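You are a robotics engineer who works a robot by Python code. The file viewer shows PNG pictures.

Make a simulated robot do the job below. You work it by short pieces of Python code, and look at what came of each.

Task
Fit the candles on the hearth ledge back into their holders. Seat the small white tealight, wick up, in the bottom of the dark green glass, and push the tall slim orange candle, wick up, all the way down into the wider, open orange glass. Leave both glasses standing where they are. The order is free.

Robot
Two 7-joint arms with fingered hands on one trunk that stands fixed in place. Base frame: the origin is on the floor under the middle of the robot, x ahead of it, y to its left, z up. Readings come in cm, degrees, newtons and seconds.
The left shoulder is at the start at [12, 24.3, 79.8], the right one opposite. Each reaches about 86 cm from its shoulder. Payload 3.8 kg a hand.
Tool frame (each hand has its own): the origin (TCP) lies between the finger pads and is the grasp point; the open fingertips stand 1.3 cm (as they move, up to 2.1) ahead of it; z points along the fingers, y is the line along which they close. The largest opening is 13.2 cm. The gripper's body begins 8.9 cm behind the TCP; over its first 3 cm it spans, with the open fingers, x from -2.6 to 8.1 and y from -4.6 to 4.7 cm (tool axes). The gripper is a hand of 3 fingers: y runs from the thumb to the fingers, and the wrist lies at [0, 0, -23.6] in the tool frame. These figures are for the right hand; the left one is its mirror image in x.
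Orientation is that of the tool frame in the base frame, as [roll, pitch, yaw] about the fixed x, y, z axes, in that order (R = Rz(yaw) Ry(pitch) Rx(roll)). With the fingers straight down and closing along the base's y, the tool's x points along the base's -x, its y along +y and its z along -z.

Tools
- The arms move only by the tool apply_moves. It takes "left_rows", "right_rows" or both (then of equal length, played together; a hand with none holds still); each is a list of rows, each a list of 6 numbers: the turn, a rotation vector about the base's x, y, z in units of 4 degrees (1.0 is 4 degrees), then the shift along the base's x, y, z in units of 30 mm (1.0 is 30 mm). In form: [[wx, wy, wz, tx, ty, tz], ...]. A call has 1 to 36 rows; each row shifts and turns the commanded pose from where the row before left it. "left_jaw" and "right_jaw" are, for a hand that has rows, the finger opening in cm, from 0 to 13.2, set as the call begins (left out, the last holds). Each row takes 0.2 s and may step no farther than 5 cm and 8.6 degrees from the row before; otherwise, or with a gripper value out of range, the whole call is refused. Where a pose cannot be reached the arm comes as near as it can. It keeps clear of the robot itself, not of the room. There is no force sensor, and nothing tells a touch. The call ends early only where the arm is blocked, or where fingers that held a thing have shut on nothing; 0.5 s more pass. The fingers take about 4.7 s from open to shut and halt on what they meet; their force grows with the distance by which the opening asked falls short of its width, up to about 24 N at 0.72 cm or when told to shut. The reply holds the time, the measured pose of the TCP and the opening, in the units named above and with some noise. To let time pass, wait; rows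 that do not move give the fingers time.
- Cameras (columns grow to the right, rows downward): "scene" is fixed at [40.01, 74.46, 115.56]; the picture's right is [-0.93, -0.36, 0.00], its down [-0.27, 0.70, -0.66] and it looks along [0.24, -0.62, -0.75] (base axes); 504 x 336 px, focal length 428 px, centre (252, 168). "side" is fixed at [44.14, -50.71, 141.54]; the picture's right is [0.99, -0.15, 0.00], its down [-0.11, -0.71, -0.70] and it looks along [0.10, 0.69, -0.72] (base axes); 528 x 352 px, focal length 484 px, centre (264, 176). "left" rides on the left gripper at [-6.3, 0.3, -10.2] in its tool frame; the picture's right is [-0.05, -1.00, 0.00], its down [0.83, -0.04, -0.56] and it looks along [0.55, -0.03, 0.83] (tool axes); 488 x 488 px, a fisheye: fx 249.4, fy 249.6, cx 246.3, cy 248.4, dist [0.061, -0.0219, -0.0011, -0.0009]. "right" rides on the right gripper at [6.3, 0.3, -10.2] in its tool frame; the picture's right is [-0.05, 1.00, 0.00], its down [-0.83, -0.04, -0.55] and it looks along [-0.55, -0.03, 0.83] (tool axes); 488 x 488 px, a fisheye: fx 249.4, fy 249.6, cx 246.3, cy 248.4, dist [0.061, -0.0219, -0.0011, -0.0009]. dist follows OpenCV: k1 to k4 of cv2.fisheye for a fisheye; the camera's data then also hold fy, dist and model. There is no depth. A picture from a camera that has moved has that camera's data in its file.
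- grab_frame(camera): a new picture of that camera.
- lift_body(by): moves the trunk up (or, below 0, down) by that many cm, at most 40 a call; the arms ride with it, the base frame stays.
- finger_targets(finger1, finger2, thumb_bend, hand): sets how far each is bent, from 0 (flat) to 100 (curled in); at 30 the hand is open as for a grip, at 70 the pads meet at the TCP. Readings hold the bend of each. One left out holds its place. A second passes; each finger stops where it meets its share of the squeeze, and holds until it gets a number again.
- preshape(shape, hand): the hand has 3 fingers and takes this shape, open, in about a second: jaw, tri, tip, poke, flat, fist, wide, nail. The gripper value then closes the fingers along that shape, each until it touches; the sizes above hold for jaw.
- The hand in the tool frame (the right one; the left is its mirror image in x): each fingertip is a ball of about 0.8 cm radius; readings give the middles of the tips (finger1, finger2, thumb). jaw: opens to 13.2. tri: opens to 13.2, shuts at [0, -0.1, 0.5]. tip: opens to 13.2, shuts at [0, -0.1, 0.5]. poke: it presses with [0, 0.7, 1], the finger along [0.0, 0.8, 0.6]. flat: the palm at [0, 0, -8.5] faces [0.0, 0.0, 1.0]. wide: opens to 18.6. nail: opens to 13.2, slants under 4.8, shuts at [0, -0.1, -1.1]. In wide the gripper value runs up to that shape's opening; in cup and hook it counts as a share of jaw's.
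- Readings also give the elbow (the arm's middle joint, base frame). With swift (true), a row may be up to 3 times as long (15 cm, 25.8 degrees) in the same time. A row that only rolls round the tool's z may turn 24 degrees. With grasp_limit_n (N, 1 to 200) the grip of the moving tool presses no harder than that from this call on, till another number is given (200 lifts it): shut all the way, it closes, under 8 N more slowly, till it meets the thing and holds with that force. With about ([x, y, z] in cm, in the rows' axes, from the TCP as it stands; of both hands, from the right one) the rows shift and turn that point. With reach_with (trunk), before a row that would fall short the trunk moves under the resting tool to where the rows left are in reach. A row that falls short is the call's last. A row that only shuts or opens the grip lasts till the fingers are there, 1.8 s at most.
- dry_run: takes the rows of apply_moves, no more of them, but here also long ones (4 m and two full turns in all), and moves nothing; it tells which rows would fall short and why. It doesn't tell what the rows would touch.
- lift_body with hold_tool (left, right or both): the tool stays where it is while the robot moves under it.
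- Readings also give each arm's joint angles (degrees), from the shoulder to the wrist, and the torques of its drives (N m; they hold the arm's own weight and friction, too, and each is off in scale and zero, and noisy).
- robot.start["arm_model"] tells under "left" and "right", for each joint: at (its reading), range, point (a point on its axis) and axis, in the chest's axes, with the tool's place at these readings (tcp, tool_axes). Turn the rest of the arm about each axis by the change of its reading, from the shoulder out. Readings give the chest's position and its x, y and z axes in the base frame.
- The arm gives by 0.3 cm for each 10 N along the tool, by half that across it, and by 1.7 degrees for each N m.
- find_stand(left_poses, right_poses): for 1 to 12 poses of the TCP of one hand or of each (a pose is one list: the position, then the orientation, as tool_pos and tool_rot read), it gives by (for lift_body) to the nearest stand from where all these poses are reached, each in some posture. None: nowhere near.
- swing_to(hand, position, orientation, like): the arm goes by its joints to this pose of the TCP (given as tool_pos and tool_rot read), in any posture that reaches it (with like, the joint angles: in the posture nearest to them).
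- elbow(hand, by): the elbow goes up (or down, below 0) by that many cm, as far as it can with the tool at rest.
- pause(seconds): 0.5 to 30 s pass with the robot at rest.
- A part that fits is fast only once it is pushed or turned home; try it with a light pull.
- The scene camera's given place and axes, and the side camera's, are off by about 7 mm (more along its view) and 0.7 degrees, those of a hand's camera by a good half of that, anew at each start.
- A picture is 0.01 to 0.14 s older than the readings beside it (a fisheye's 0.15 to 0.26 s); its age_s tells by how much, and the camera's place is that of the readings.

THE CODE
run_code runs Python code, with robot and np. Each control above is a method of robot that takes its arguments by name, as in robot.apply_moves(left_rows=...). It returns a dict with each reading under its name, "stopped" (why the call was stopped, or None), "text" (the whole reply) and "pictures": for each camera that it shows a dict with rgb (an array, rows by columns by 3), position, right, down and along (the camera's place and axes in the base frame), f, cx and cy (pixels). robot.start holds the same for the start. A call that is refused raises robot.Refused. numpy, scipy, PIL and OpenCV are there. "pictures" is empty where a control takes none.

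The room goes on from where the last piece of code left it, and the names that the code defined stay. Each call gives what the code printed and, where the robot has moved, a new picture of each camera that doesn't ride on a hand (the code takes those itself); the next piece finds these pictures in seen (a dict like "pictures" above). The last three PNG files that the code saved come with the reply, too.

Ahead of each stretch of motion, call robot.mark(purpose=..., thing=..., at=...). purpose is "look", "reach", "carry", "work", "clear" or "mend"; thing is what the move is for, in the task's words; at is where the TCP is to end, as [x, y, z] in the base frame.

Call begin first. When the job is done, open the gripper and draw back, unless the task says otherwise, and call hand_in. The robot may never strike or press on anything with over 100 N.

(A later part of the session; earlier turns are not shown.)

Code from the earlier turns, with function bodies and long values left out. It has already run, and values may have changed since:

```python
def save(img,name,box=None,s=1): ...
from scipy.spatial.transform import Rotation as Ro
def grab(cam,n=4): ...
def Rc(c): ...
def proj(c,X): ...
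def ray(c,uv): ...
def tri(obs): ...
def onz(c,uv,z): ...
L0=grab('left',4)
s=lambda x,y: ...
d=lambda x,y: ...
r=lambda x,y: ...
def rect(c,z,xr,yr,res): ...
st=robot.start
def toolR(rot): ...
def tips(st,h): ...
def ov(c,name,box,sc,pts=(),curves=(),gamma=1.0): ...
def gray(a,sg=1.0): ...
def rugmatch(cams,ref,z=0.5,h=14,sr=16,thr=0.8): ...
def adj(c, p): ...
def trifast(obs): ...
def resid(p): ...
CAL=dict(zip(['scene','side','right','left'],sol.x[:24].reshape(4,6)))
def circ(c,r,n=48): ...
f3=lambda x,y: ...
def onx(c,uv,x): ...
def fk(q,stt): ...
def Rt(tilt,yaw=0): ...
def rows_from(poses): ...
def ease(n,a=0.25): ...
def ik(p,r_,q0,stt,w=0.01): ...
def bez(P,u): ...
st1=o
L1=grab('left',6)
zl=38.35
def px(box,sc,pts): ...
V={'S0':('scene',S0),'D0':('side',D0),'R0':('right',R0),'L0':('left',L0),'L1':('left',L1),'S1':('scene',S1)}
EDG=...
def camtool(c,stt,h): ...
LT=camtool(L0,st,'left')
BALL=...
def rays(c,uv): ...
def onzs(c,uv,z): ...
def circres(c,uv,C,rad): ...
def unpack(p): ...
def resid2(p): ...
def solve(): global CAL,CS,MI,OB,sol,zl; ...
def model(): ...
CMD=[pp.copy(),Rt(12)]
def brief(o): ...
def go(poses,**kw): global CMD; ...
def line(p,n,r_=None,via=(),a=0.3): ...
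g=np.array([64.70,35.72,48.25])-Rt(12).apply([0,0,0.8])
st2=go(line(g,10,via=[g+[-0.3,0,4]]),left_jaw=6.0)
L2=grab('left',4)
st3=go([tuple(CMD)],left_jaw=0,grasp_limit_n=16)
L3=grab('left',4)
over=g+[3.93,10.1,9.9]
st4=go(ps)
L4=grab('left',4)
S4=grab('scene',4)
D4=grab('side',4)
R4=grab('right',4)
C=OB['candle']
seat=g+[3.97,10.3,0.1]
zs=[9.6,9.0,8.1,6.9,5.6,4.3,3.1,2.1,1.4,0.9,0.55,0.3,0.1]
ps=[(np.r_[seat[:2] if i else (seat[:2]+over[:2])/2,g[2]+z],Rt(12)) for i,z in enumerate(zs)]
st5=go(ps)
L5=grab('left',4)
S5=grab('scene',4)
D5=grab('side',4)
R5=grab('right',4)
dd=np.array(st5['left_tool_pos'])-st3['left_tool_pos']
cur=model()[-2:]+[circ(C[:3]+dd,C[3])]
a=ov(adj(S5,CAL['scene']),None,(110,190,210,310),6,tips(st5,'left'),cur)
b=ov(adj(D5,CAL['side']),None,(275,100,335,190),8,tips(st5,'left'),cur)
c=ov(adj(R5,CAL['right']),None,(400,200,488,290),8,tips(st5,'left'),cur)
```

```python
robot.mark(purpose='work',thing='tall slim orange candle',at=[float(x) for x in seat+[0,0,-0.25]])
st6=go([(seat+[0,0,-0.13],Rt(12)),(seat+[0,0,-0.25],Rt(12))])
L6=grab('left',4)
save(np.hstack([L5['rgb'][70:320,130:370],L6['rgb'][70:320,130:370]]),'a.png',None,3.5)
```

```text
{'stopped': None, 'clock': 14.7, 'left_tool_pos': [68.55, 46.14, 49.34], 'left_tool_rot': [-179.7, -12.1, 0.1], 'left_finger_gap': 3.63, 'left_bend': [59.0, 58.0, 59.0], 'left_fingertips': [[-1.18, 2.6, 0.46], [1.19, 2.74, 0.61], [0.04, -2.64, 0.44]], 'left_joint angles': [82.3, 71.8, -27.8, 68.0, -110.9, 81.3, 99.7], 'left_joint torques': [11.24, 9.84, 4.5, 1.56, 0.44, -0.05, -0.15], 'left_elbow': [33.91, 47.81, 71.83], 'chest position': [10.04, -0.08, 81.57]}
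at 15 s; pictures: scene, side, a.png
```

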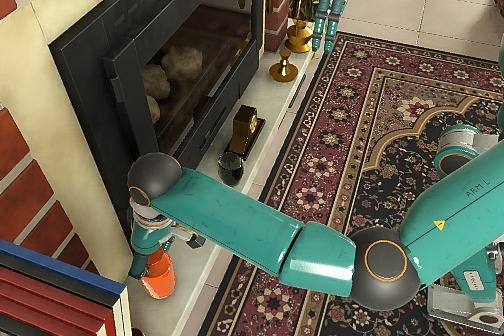

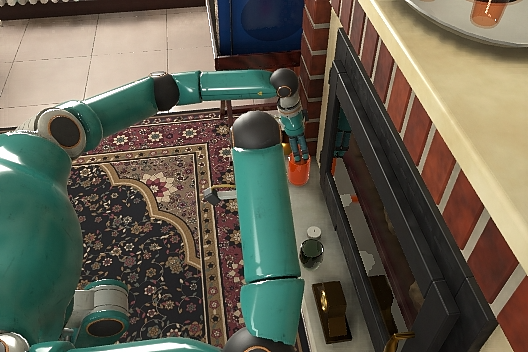

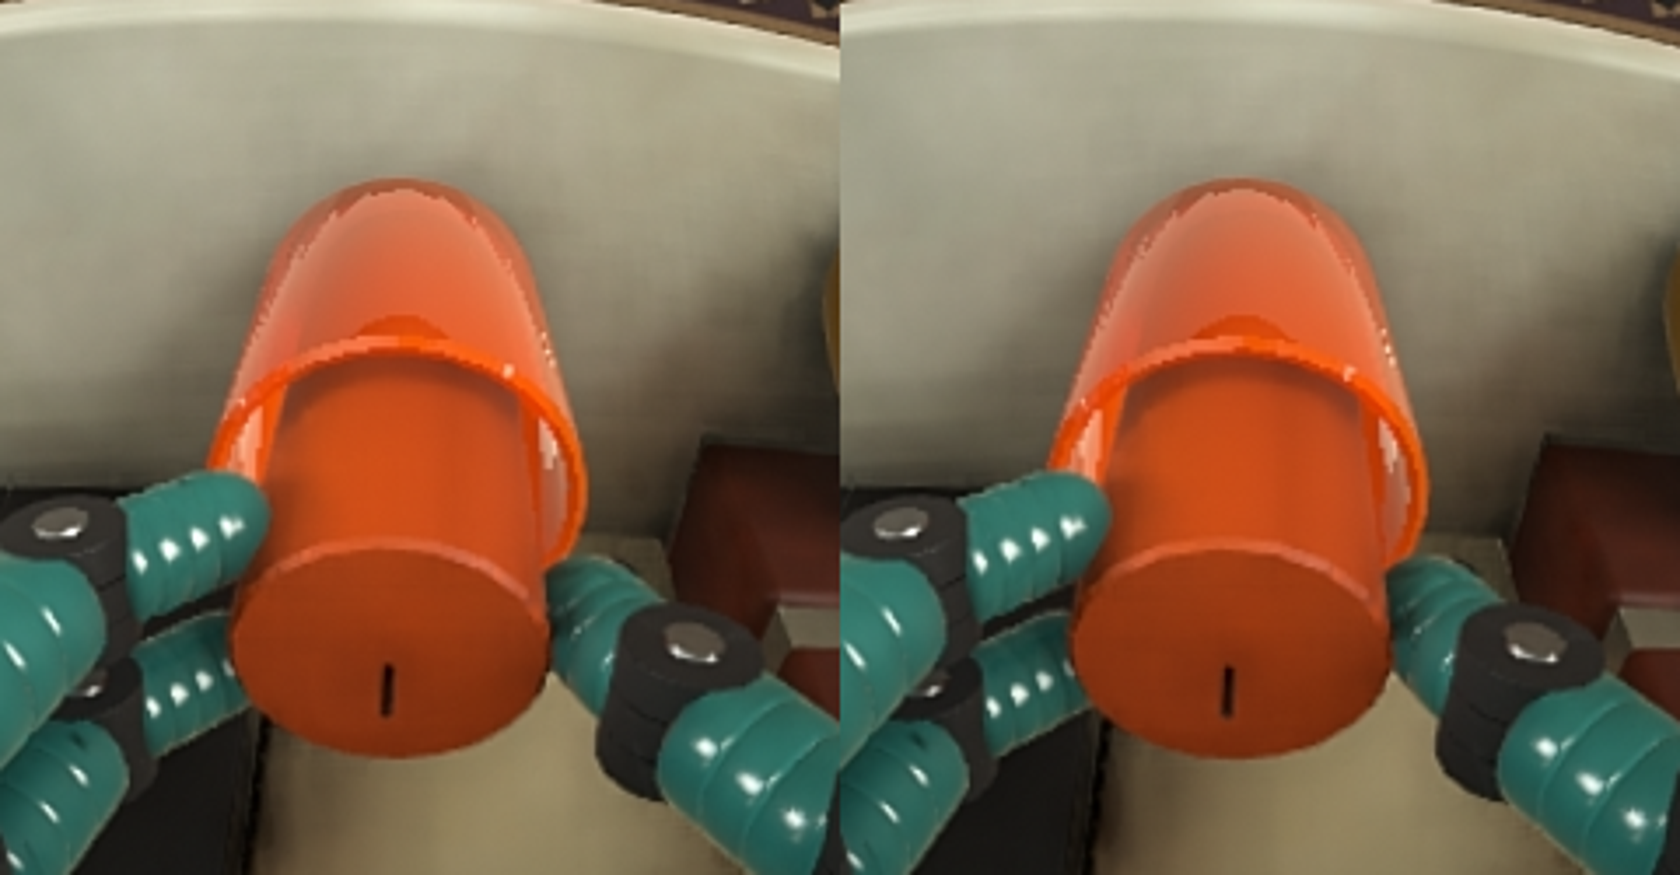

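```python
LTa=adj(LT,CAL['left'])
f0=lambda x,y:np.array([x/3,y/3]); f1=lambda x,y:np.array([x/3,100+y/3])
for nm,f,pts in [('13.2 f1',f0,[(243,677),(183,822),(115,858),(195,695)]),('6 f1',f1,[(373,366),(216,508),(147,535),(322,378)]),('3.6 f1',f1,[(441,358),(267,497),(196,520),(388,370)])]:
    print(nm,[onx(LTa,f(*p),-2.15).round(2) for p in pts])
for nm,f,pts in [('13.2 th',f0,[(1205,770),(1233,918)]),('6 th',f1,[(1048,463),(1230,617),(1298,645)]),('3.6 th',f1,[(984,458),(1186,603),(1257,630)])]:
    print(nm,[onx(LTa,f(*p),-1.05).round(2) for p in pts])
save(L3['rgb'],'a.png',(40,190,440,440),4)
```

```text
13.2 f1 [array([-2.15,  6.74, -2.22]), array([-2.15,  5.69, -5.21]), array([-2.15,  6.21, -5.84]), array([-2.15,  7.26, -2.71])]
6 f1 [array([-2.15,  4.85, -1.89]), array([-2.15,  5.41, -4.95]), array([-2.15,  6.03, -5.46]), array([-2.15,  5.46, -2.23])]
3.6 f1 [array([-2.15,  3.96, -1.64]), array([-2.15,  4.89, -4.71]), array([-2.15,  5.55, -5.16]), array([-2.15,  4.59, -1.99])]
13.2 th [array([-1.05, -6.95, -2.04]), array([-1.05, -5.68, -5.03])]
6 th [array([-1.05, -4.29, -1.98]), array([-1.05, -5.64, -5.01]), array([-1.05, -6.4 , -5.53])]
3.6 th [array([-1.05, -3.35, -1.91]), array([-1.05, -5.13, -4.75]), array([-1.05, -5.92, -5.25])]
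at 15 s; pictures: a.png
```

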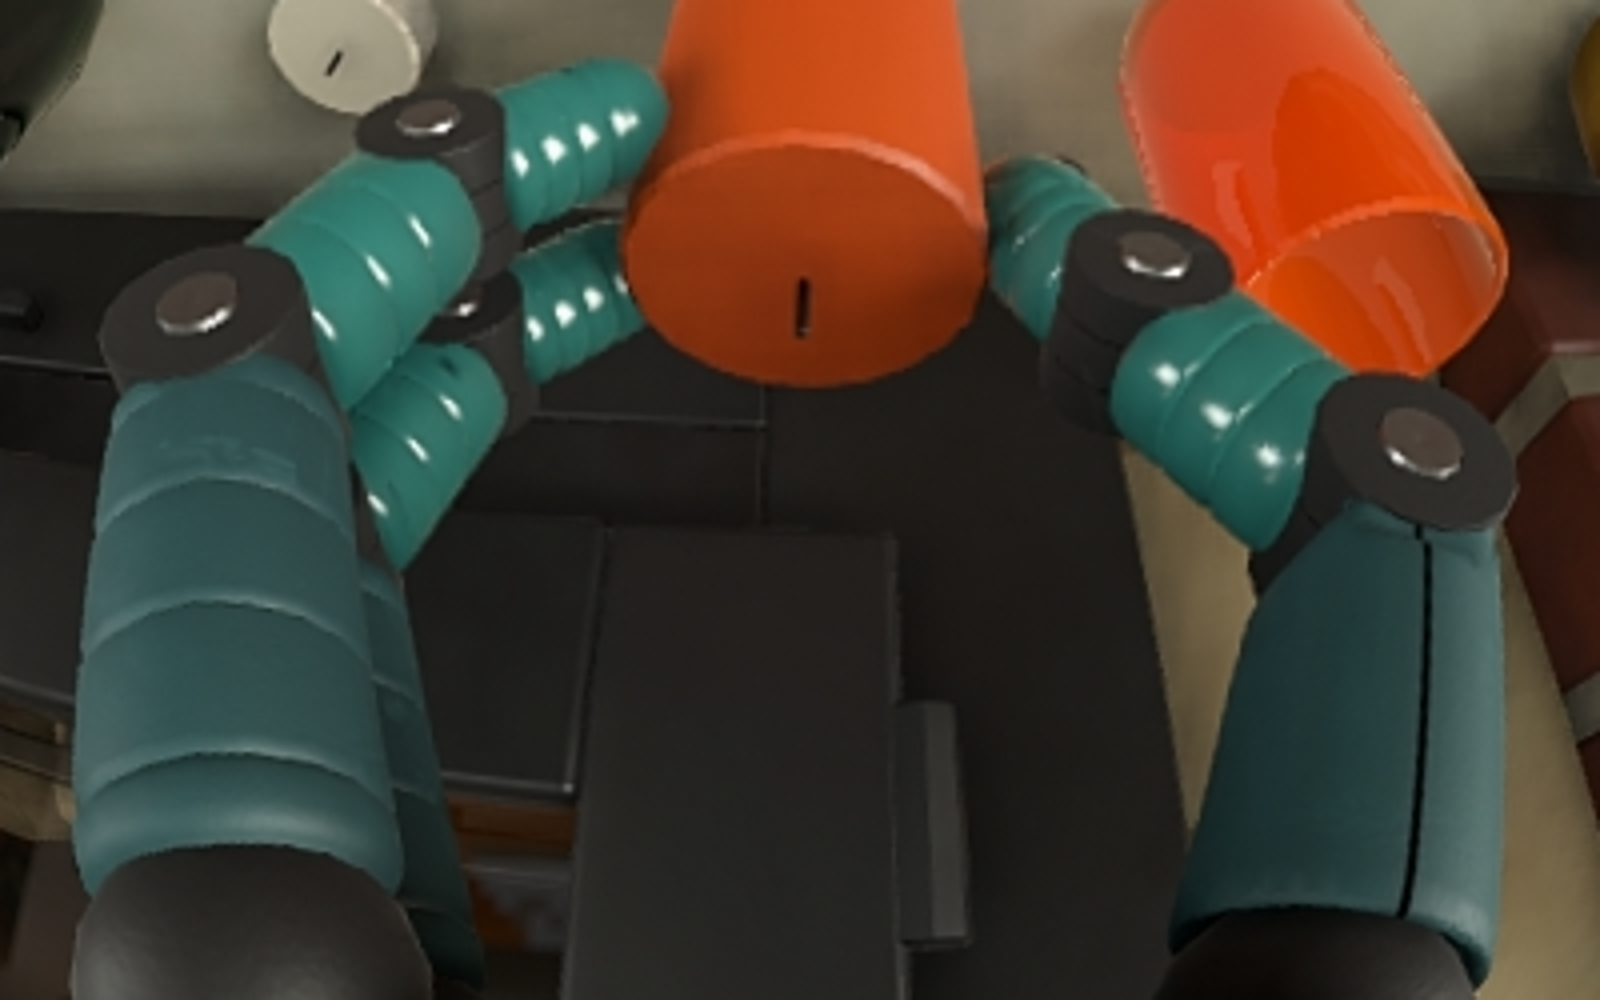

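```python
Rg=Ro.from_euler('x',-3,degrees=True)*Rt(9.5)
print(Rg.as_matrix())
tg=np.array([68.62,25.88,39.25])-Rg.apply([0,0,0.5])
pre=tg+[-0.3,0.3,3.5]
robot.mark(purpose='clear',thing='tall slim orange candle',at=[float(x) for x in seat+[-0.5,0,4.0]])
go([(seat+[0,0,0.0],Rt(12)),(seat+[0,0,0.2],Rt(12)),(seat+[0,0,0.2],Rt(12)),(seat+[0,0,0.3],Rt(12)),(seat+[0,0,0.9],Rt(12)),(seat+[-.1,0,2.1],Rt(12)),(seat+[-.3,0,3.3],Rt(12)),(seat+[-.5,0,4.0],Rt(12))],left_jaw=6.2)
ps=line(pre,16,Rg,via=[(66.5,38,56),(65.5,27,56),(67,26.5,50)])
print(np.array([p for p,_ in ps]))
o=robot.dry_run(left_rows=rows_from([tuple(CMD)]+ps+[(tg,Rg),(tg+[-1,0,8],Rg),(np.array([65.9,16.6,46.4]),Rg)])); print(o['text'])
print(o.get('left hand would fall short'))
```

```text
[[ 0.99 -0.    0.17]
 [ 0.01 -1.   -0.05]
 [ 0.16  0.05 -0.98]]
{'stopped': None, 'clock': 16.6, 'left_tool_pos': [68.14, 45.89, 53.2], 'left_tool_rot': [-179.7, -12.1, 0.0], 'left_finger_gap': 6.21, 'left_bend': [51.0, 52.0, 51.0], 'left_fingertips': [[-1.13, 3.9, 0.48], [1.19, 3.84, 0.58], [0.06, -4.0, 0.34]], 'left_joint angles': [83.9, 74.8, -26.7, 71.5, -109.0, 85.6, 101.4], 'left_joint torques': [13.76, 13.2, 6.55, 1.58, 0.14, -0.08, -0.19], 'left_elbow': [33.84, 49.07, 73.23], 'chest position': [10.08, -0.06, 81.56]}
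[[67.95 45.72 53.24]
 [67.78 44.81 53.53]
 [67.53 43.24 53.96]
 [67.2  41.02 54.42]
 [66.86 38.21 54.74]
 [66.6  35.39 54.71]
 [66.46 32.89 54.31]
 [66.45 30.76 53.52]
 [66.57 29.07 52.36]
 [66.8  27.83 50.86]
 [67.13 26.99 49.04]
 [67.5  26.53 47.1 ]
 [67.82 26.34 45.46]
 [68.05 26.25 44.24]
 [68.19 26.22 43.49]
 [68.24 26.21 43.24]]
every row is in reach
left fingertips at the last pose, as now bent (base frame): [[64.8, 12.7, 45.9], [67.2, 12.8, 46.3], [66.0, 20.6, 45.8]]
None
at 17 s; pictures: scene, side
```

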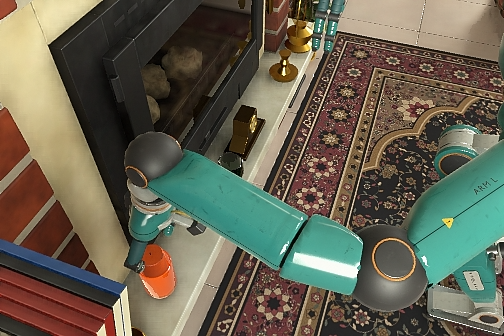

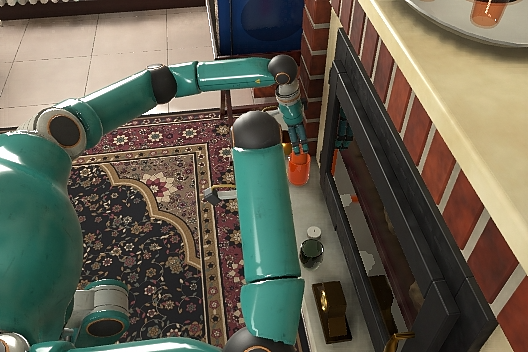

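```python
L7=grab('left',3)
robot.mark(purpose='reach',thing='small white tealight',at=[float(x) for x in tg])
st8=go(ps)
L8=grab('left',6);S8=grab('scene',4);D8=grab('side',4);R8=grab('right',4)
cur=model()[:5]
ov(adj(L8,CAL['left']),'a.png',(20,110,488,350),3.6,tips(st8,'left'),cur,gamma=0.8)
b=ov(adj(D8,CAL['side']),None,(270,140,360,280),6,tips(st8,'left'),cur);c=ov(adj(R8,CAL['right']),None,(300,180,488,320),6,tips(st8,'left'),cur)
save(np.hstack([b,c]),'b.png');save(L7['rgb'],'c.png',(100,70,400,330),3)
print(CMD[0],tips(st8,'left'))
```

```text
{'stopped': None, 'clock': 20.4, 'left_tool_pos': [68.2, 26.24, 43.15], 'left_tool_rot': [177.2, -9.2, 0.6], 'left_finger_gap': 6.21, 'left_bend': [51.0, 52.0, 51.0], 'left_fingertips': [[-1.13, 3.9, 0.48], [1.19, 3.84, 0.58], [0.06, -4.0, 0.34]], 'left_joint angles': [86.6, 55.3, -36.9, 77.8, -120.3, 83.7, 122.9], 'left_joint torques': [16.07, 9.01, 6.49, 2.59, 0.04, -0.12, -0.08], 'left_elbow': [37.69, 41.28, 66.13], 'chest position': [10.08, -0.06, 81.56]}
[68.24 26.21 43.24] [[67.17 22.31 42.68]
 [69.48 22.39 42.95]
 [68.3  30.22 42.63]]
at 20 s; pictures: scene, side, a.png, b.png, c.png
```

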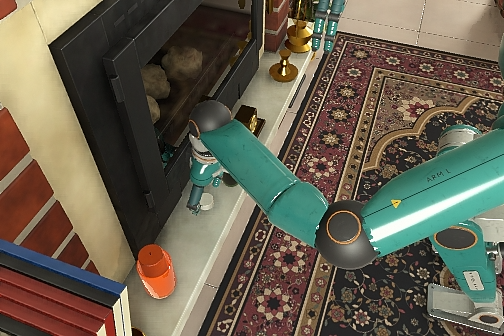

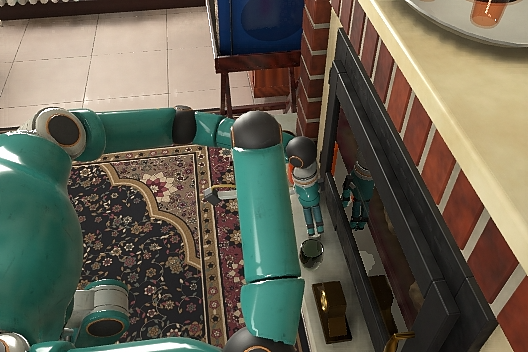

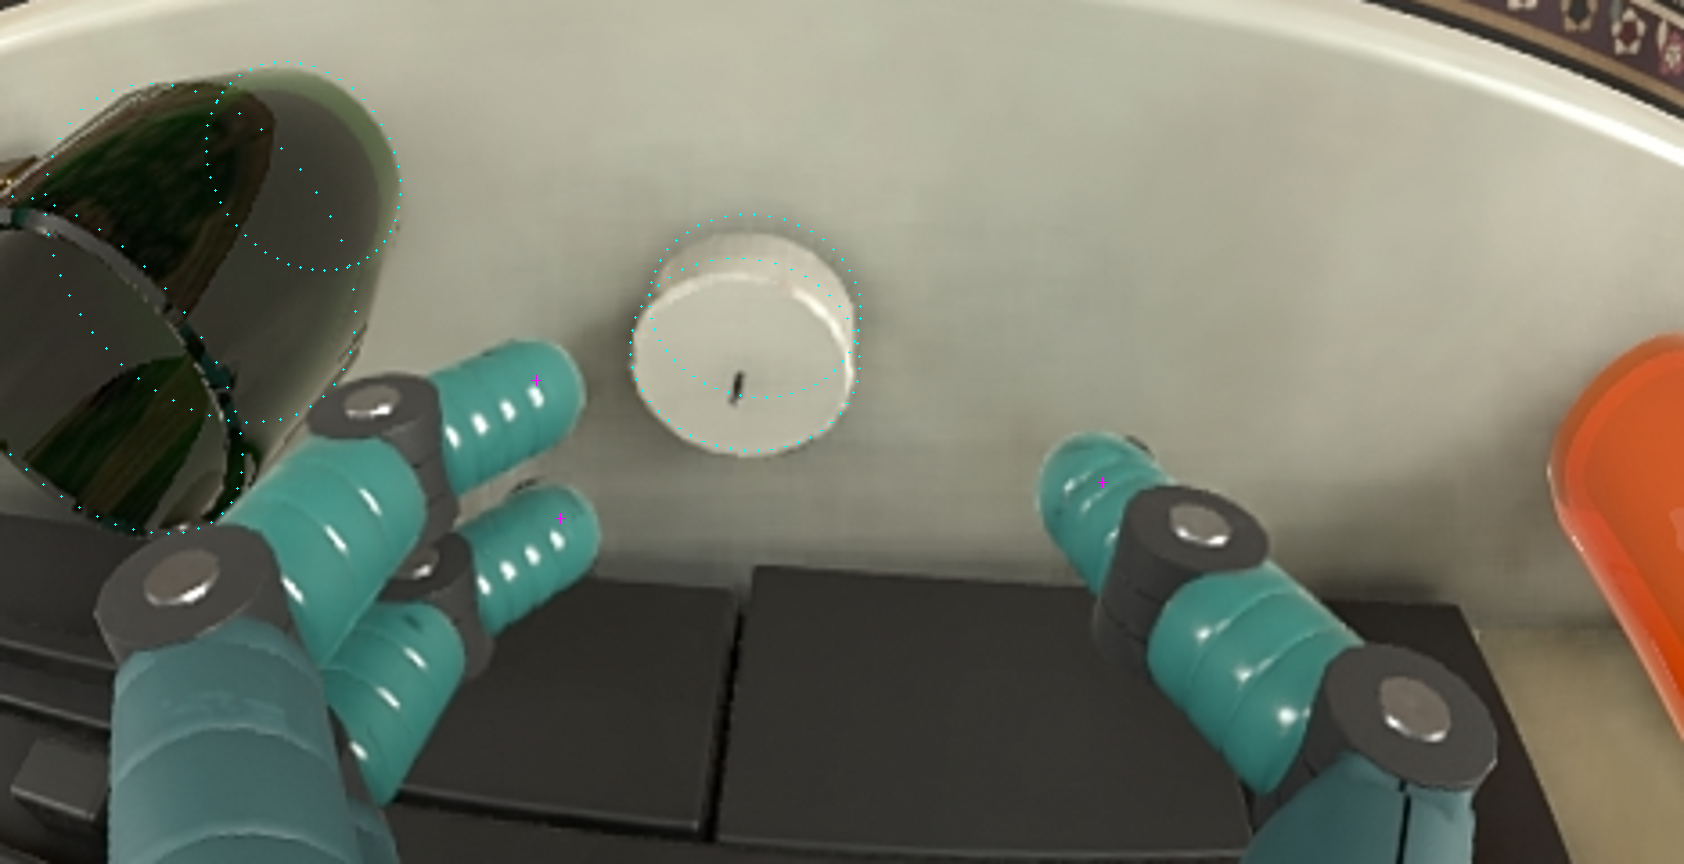

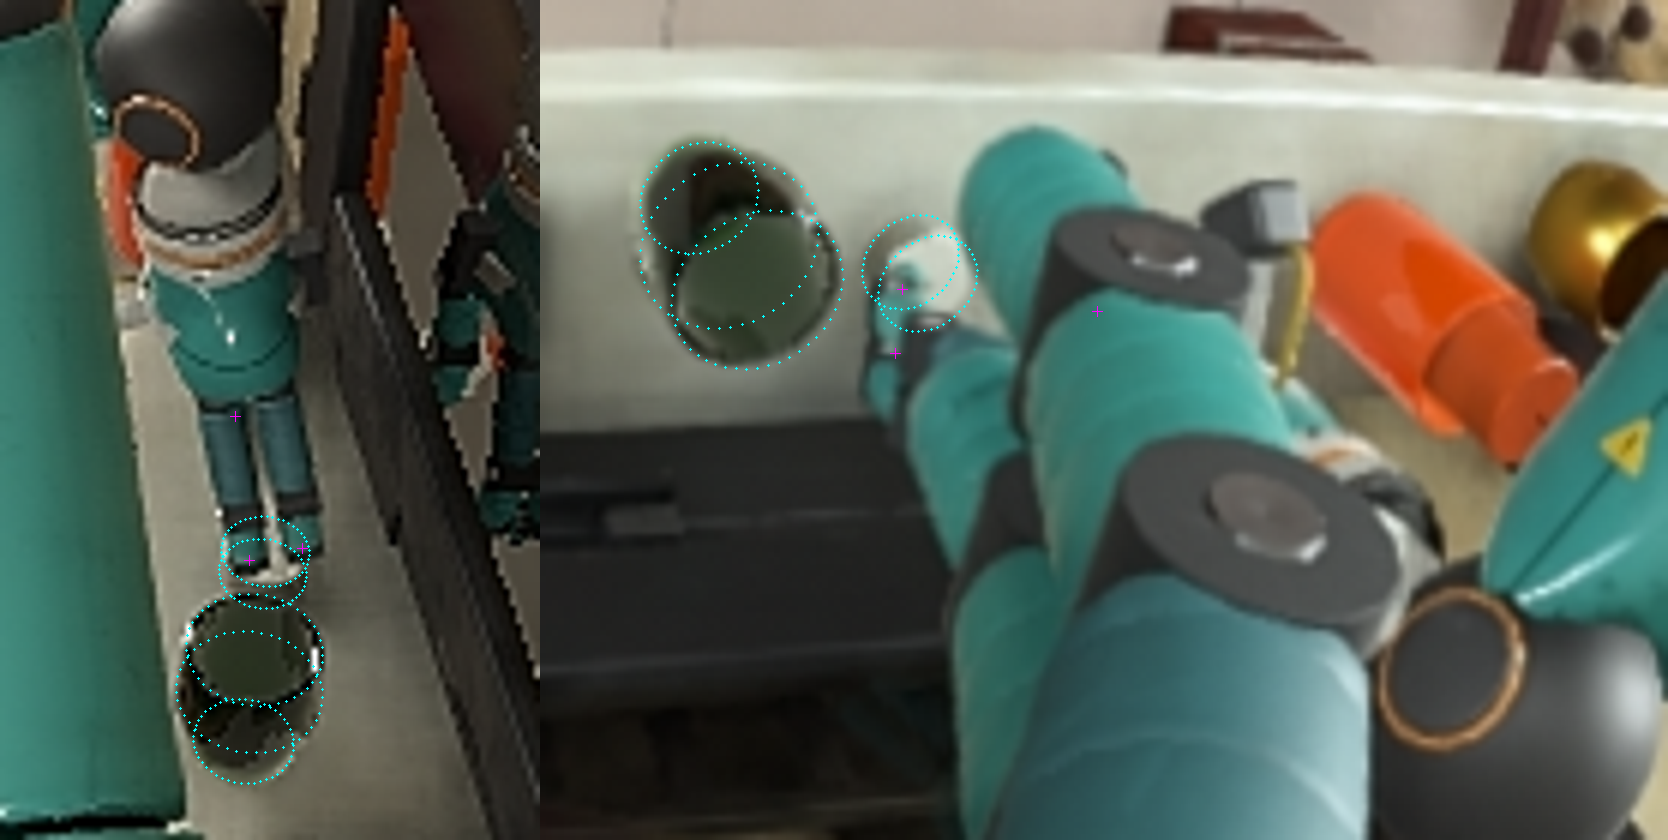

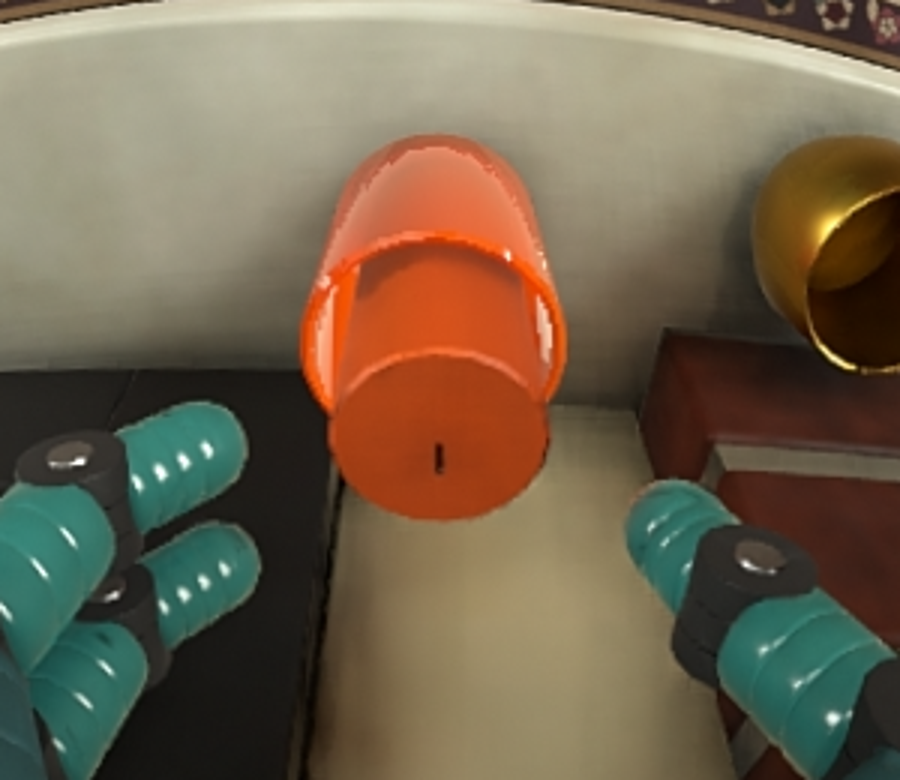

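```python
save(L8['rgb'],'a.png',(185,160,270,250),12)
save(L2['rgb'],'b.png',(95,165,165,230),14)
ov(L8,'c.png',(0,115,150,275),7,gamma=0.6);
```

```text
at 20 s; pictures: a.png, b.png, c.png
```

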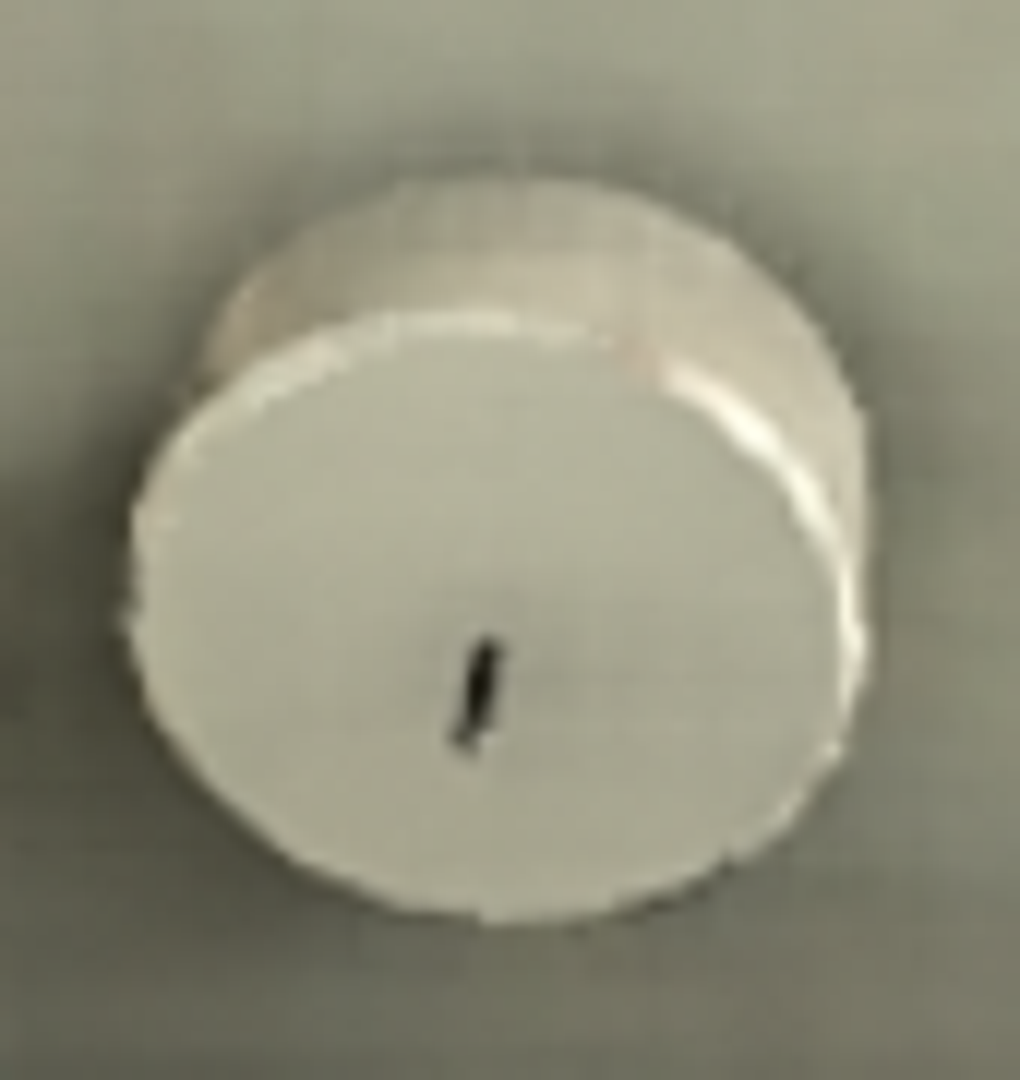

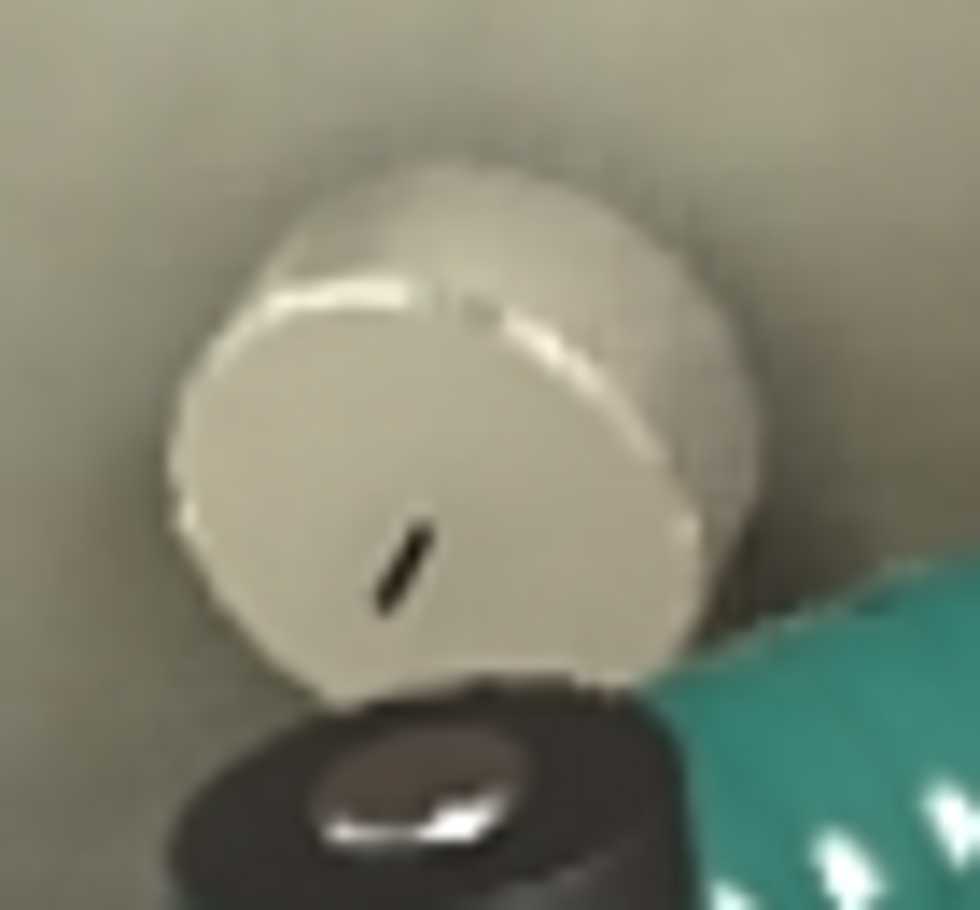

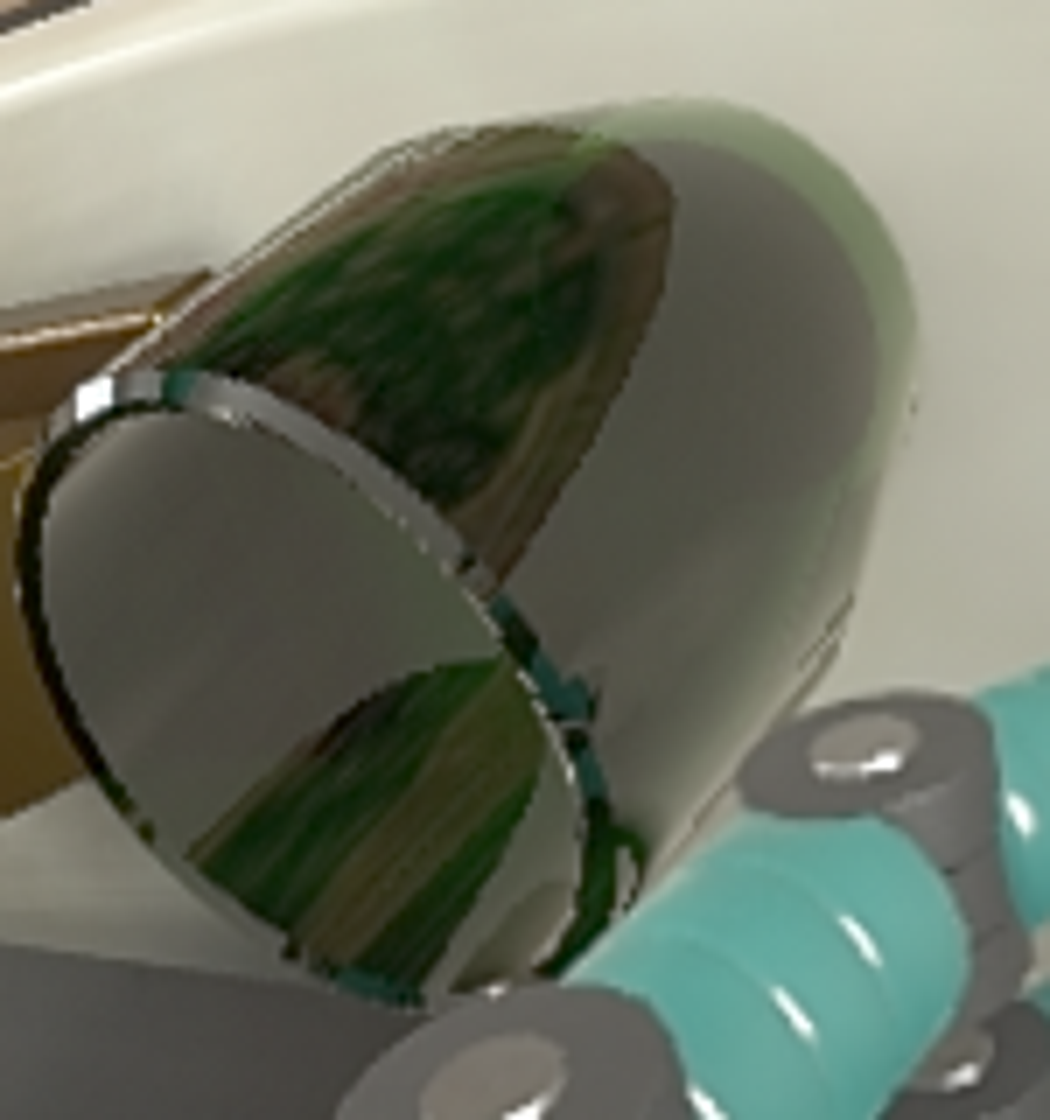

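```python
pairs=[(L0,st),(L1,st1),(L2,st2),(L3,st3),(L4,st4),(L5,st5),(L6,st6),(L8,st8)]
offs=np.array([(c['position']-s_['left_tool_pos'])@toolR(s_['left_tool_rot']) for c,s_ in pairs]);print(offs)
LTm=dict(LT);Rm=np.mean([Rc(camtool(c,s_,'left')) for c,s_ in pairs],0);LTm['right'],LTm['down'],LTm['along']=Rm;LT=LTm
def fromtool(c,s_):
    Rr=toolR(s_['left_tool_rot']);n=dict(c);n['position']=np.array(s_['left_tool_pos'])+Rr@LT['position']
    for k in ['right','down','along']: n[k]=Rr@LT[k]
    return n
V.update({'L0':('left',fromtool(L0,st)),'L1':('left',fromtool(L1,st1)),'L2':('left',fromtool(L2,st2)),'L8':('left',fromtool(L8,st8)),'L4':('left',fromtool(L4,st4)),'L5':('left',fromtool(L5,st5))})
EDG=EDG[:5]+[('L8','tea',px((185,160),12,[(128,600),(140,495),(200,405),(320,332),(470,305),(600,330),(730,395),(815,490),(866,640),(838,760),(760,848),(640,905),(520,925),(380,905),(260,838),(170,738)])),
('L8','tea_b',px((185,160),12,[(215,330),(290,235),(400,185),(520,172),(640,192),(750,255),(830,345),(865,440)])),
('L2','tea',px((95,165),14,[(167,470),(185,385),(265,295),(380,275),(520,310),(620,390),(700,520),(700,620),(300,685),(220,600)])),
('L2','tea_b',px((95,165),14,[(350,195),(450,160),(570,182),(680,260),(748,380)])),
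('L8','green',px((0,115),7,[(17,560),(35,455),(90,385),(175,368),(290,405),(400,480),(500,590),(575,710),(615,830),(605,930),(400,1003),(300,958),(130,820),(50,690)])),
('L2','candle',px((0,100),3,[(600,460),(640,398),(740,367),(835,398),(878,460),(840,528),(740,558),(645,530)])),
('L4','oglass',px((130,70),5,[(418,385),(440,305),(510,246),(592,229),(680,247),(745,310),(768,385),(750,455)])),
('L5','oglass',px((130,70),5,[(297,665),(345,570),(440,502),(570,478),(700,508),(795,585),(838,690),(820,775)]))]
BALL=BALL[:5]+[('left',(-1.2,3.9,.5),px((20,110),3.6,[(530,339),(570,352),(586,392),(575,425)])),('left',(1.2,3.9,.5),px((20,110),3.6,[(555,485),(588,500),(601,535),(590,560)])),('left',(0,-4,.42),px((20,110),3.6,[(1036,490),(1052,450),(1095,431),(1130,440)]))]
solve()
ov(CS['L8'],'a.png',(0,110,400,350),4,tips(st8,'left'),model()[:5],gamma=0.8);
for k in ['tea','green']:
    c=CS['L8']; v=Rc(c)@(OB[k][:3]-c['position']); ca=adj(V['L8'][1],CAL['left']); print(k,'as seen from the hand now',ca['position']+v@Rc(ca))
```

```text
[[ -6.43   0.47 -10.36]
 [ -6.13   0.28 -10.1 ]
 [ -6.28   0.43 -10.26]
 [ -6.28   0.42 -10.26]
 [ -6.22   0.47 -10.16]
 [ -6.07   0.36 -10.13]
 [ -6.11   0.41 -10.09]
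 [ -6.2    0.42 -10.27]]
{'scene': array([-0.45,  0.78,  0.49,  0.32,  0.2 , -1.05]), 'side': array([ 0.02, -0.09, -0.01, -0.07, -0.  ,  0.58]), 'right': array([ 0.12,  0.35,  0.05, -0.05, -0.16, -0.55]), 'left': array([ 0.09, -0.09,  0.37,  0.02, -0.33, -0.02])}
{'green': array([65.93, 16.4 , 44.64,  2.76]), 'tea': array([68.71, 24.86, 39.68,  1.89]), 'candle': array([64.7 , 35.78, 49.65,  2.18]), 'oglass': array([68.69, 45.88, 46.72,  3.05])}
{'R0': array([-0.01,  0.07,  0.04,  0.04,  0.13, -0.  ]), 'L0': array([-0.  ,  0.09, -0.16,  0.07,  0.05, -0.03]), 'L1': array([-0.  , -0.06,  0.17,  0.09,  0.02,  0.09]), 'L2': array([-0.03,  0.03, -0.  , -0.08, -0.02, -0.05]), 'L8': array([ 0.02, -0.01, -0.05,  0.01, -0.  , -0.08]), 'L4': array([ 0.03, -0.07, -0.03, -0.17, -0.05, -0.02]), 'L5': array([-0.01, -0.03, -0.01, -0.08,  0.02,  0.03])}
[ 0.72 38.23  0.77]
0.32938091506985534
tea as seen from the hand now [68.77 24.86 39.62]
green as seen from the hand now [65.98 16.39 44.58]
at 20 s; pictures: a.png
```

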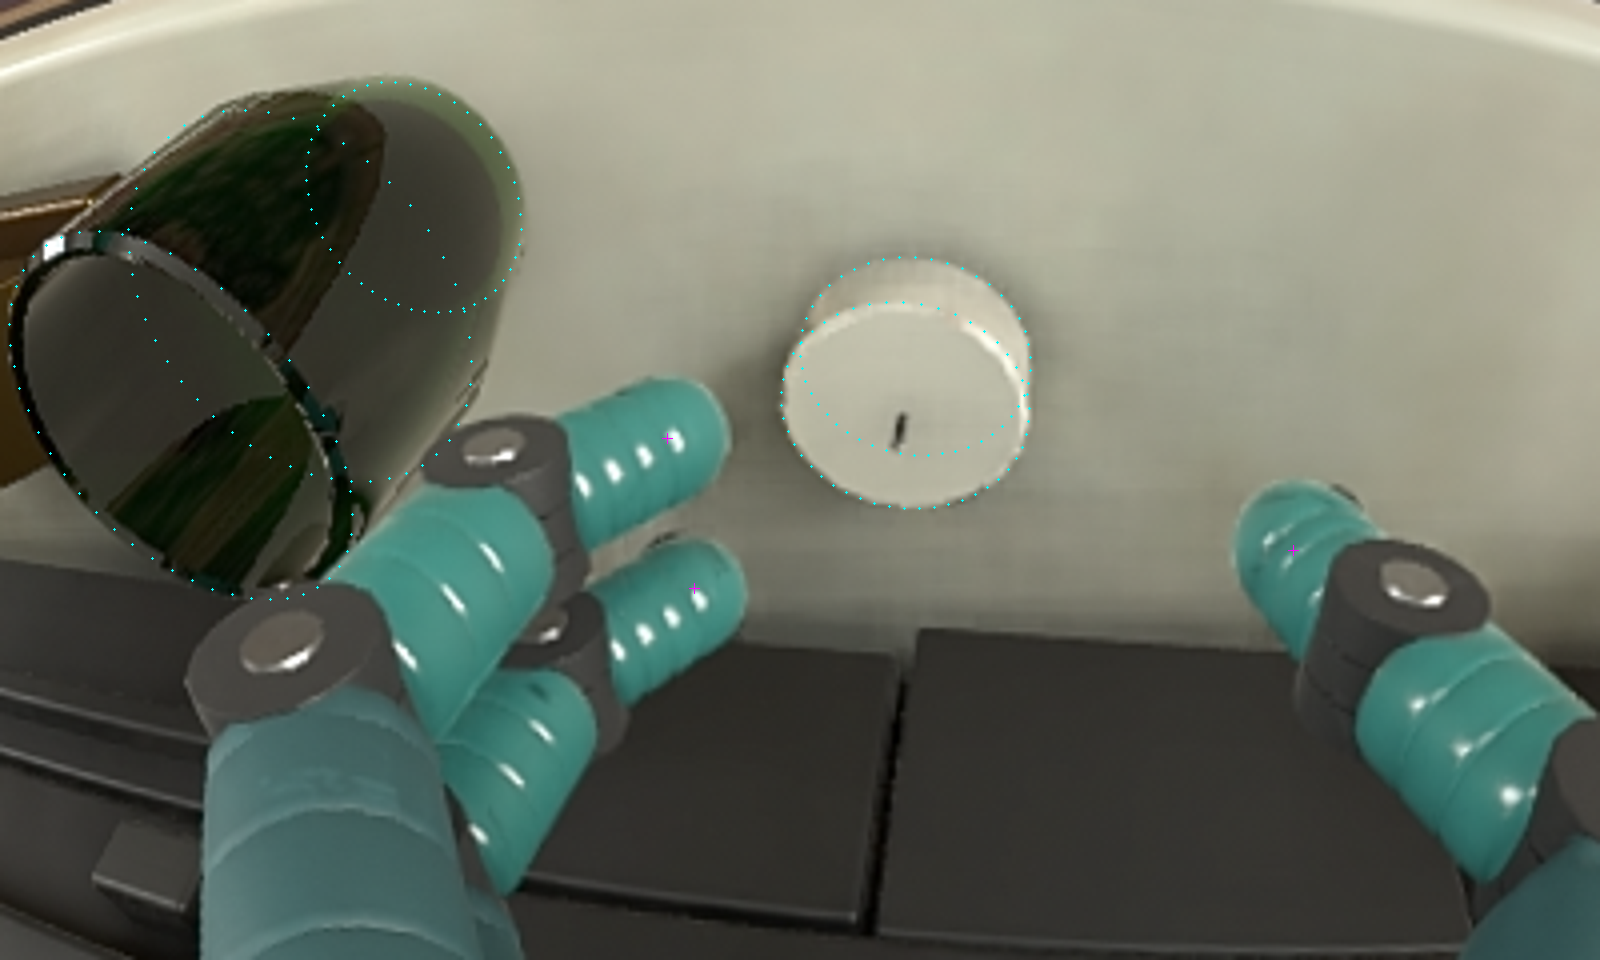

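```python
tg=pre+[0.45,-0.2,-3.53]
robot.mark(purpose='reach',thing='small white tealight',at=[float(x) for x in tg])
st9=go(line(tg,6,via=[tg+[0,0,1.5]]))
L9=fromtool(grab('left',6),st9);S9=grab('scene',4);D9=grab('side',4);R9=grab('right',4)
cur=model()[:5]
ov(adj(L9,CAL['left']),'a.png',(0,140,400,380),4,tips(st9,'left'),cur,gamma=0.8)
b=ov(adj(D9,CAL['side']),None,(270,140,360,280),6,tips(st9,'left'),cur);c=ov(adj(S9,CAL['scene']),None,(150,110,270,250),6,tips(st9,'left'),cur)
save(np.hstack([b,c]),'b.png')
print(CMD[0],tips(st9,'left'))
```

```text
{'stopped': None, 'clock': 22.0, 'left_tool_pos': [68.65, 25.97, 39.75], 'left_tool_rot': [177.2, -9.2, 0.6], 'left_finger_gap': 6.21, 'left_bend': [51.0, 52.0, 51.0], 'left_fingertips': [[-1.13, 3.9, 0.48], [1.19, 3.84, 0.58], [0.06, -4.0, 0.34]], 'left_joint angles': [85.9, 52.4, -38.3, 72.5, -122.1, 79.5, 120.7], 'left_joint torques': [15.62, 8.66, 6.15, 3.1, 0.12, -0.18, -0.11], 'left_elbow': [37.84, 40.08, 64.9], 'chest position': [10.08, -0.06, 81.56]}
[68.69 26.01 39.71] [[67.62 22.04 39.28]
 [69.93 22.12 39.55]
 [68.75 29.95 39.23]]
at 22 s; pictures: scene, side, a.png, b.png
```

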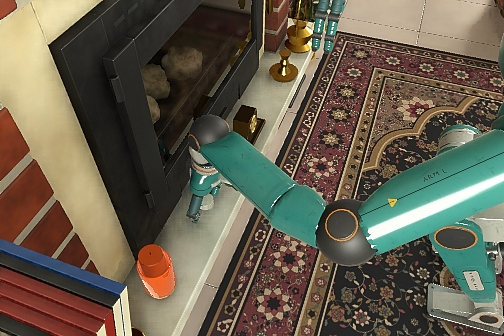

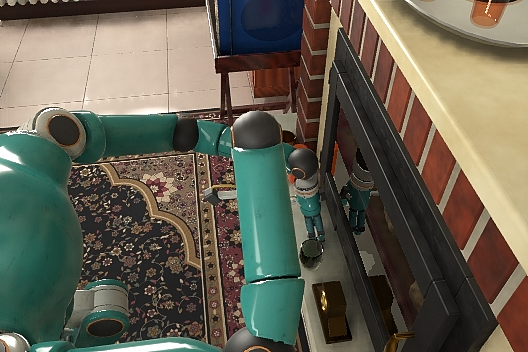

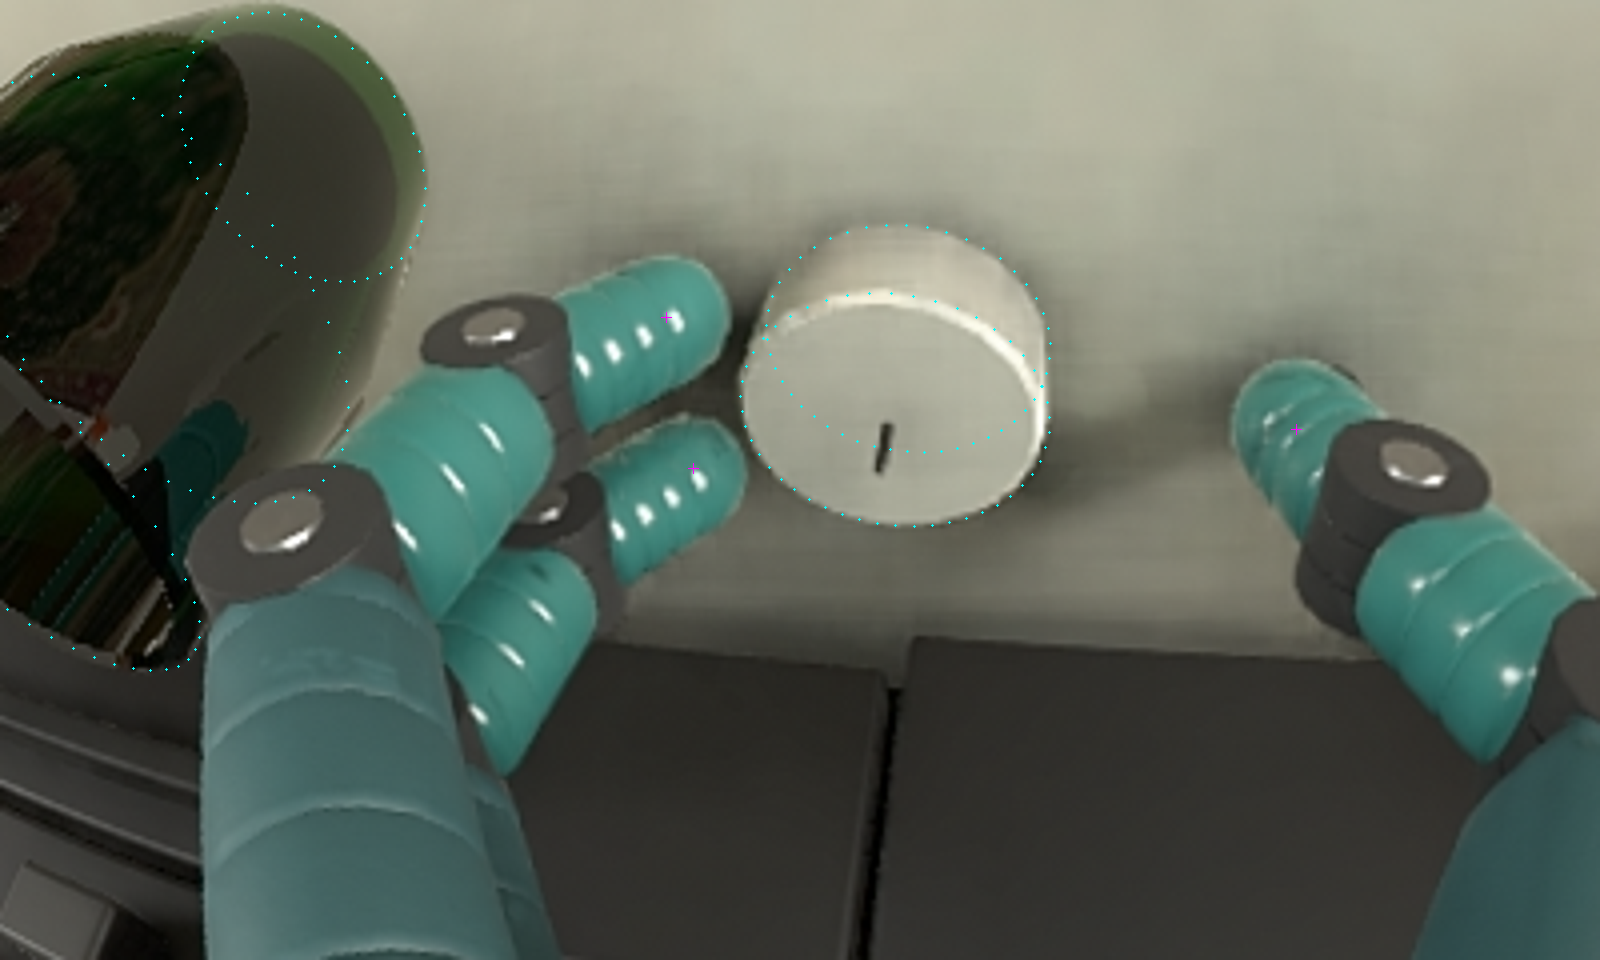

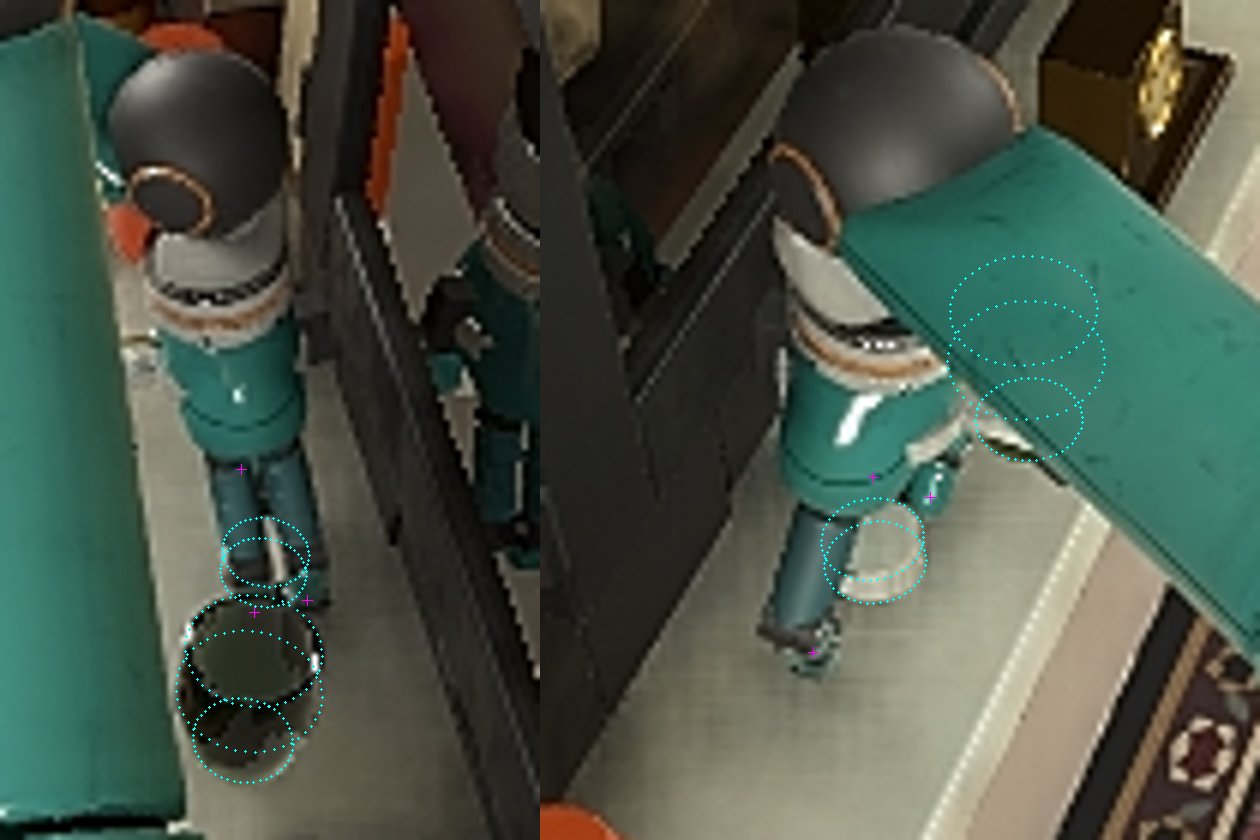

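```python
tg2=tg+[0,0,-0.1]
st10=go([(tg2,Rg)]*8,left_jaw=0,grasp_limit_n=5)
L10=fromtool(grab('left',6),st10);S10=grab('scene',4)
ov(adj(L10,CAL['left']),'a.png',(100,160,400,360),5,tips(st10,'left'),cur,gamma=0.9)
ov(adj(S10,CAL['scene']),'b.png',(170,160,240,240),8,tips(st10,'left'),cur)
print(CMD[0],tips(st10,'left'))
```

```text
{'stopped': None, 'clock': 23.9, 'left_tool_pos': [68.66, 25.99, 39.72], 'left_tool_rot': [176.9, -9.5, 0.5], 'left_finger_gap': 3.28, 'left_bend': [61.0, 62.0, 59.0], 'left_fingertips': [[-1.25, 2.19, 0.51], [1.24, 2.18, 0.45], [-0.01, -2.66, 0.37]], 'left_joint angles': [85.6, 52.5, -38.1, 72.7, -122.0, 79.2, 120.7], 'left_joint torques': [14.43, 7.45, 5.53, 2.83, 0.46, -0.2, -0.11], 'left_elbow': [38.05, 39.89, 64.92], 'chest position': [10.07, -0.06, 81.56]}
[68.69 26.01 39.61] [[67.51 23.77 39.13]
 [69.96 23.8  39.6 ]
 [68.71 28.63 39.21]]
at 24 s; pictures: scene, side, a.png, b.png
```

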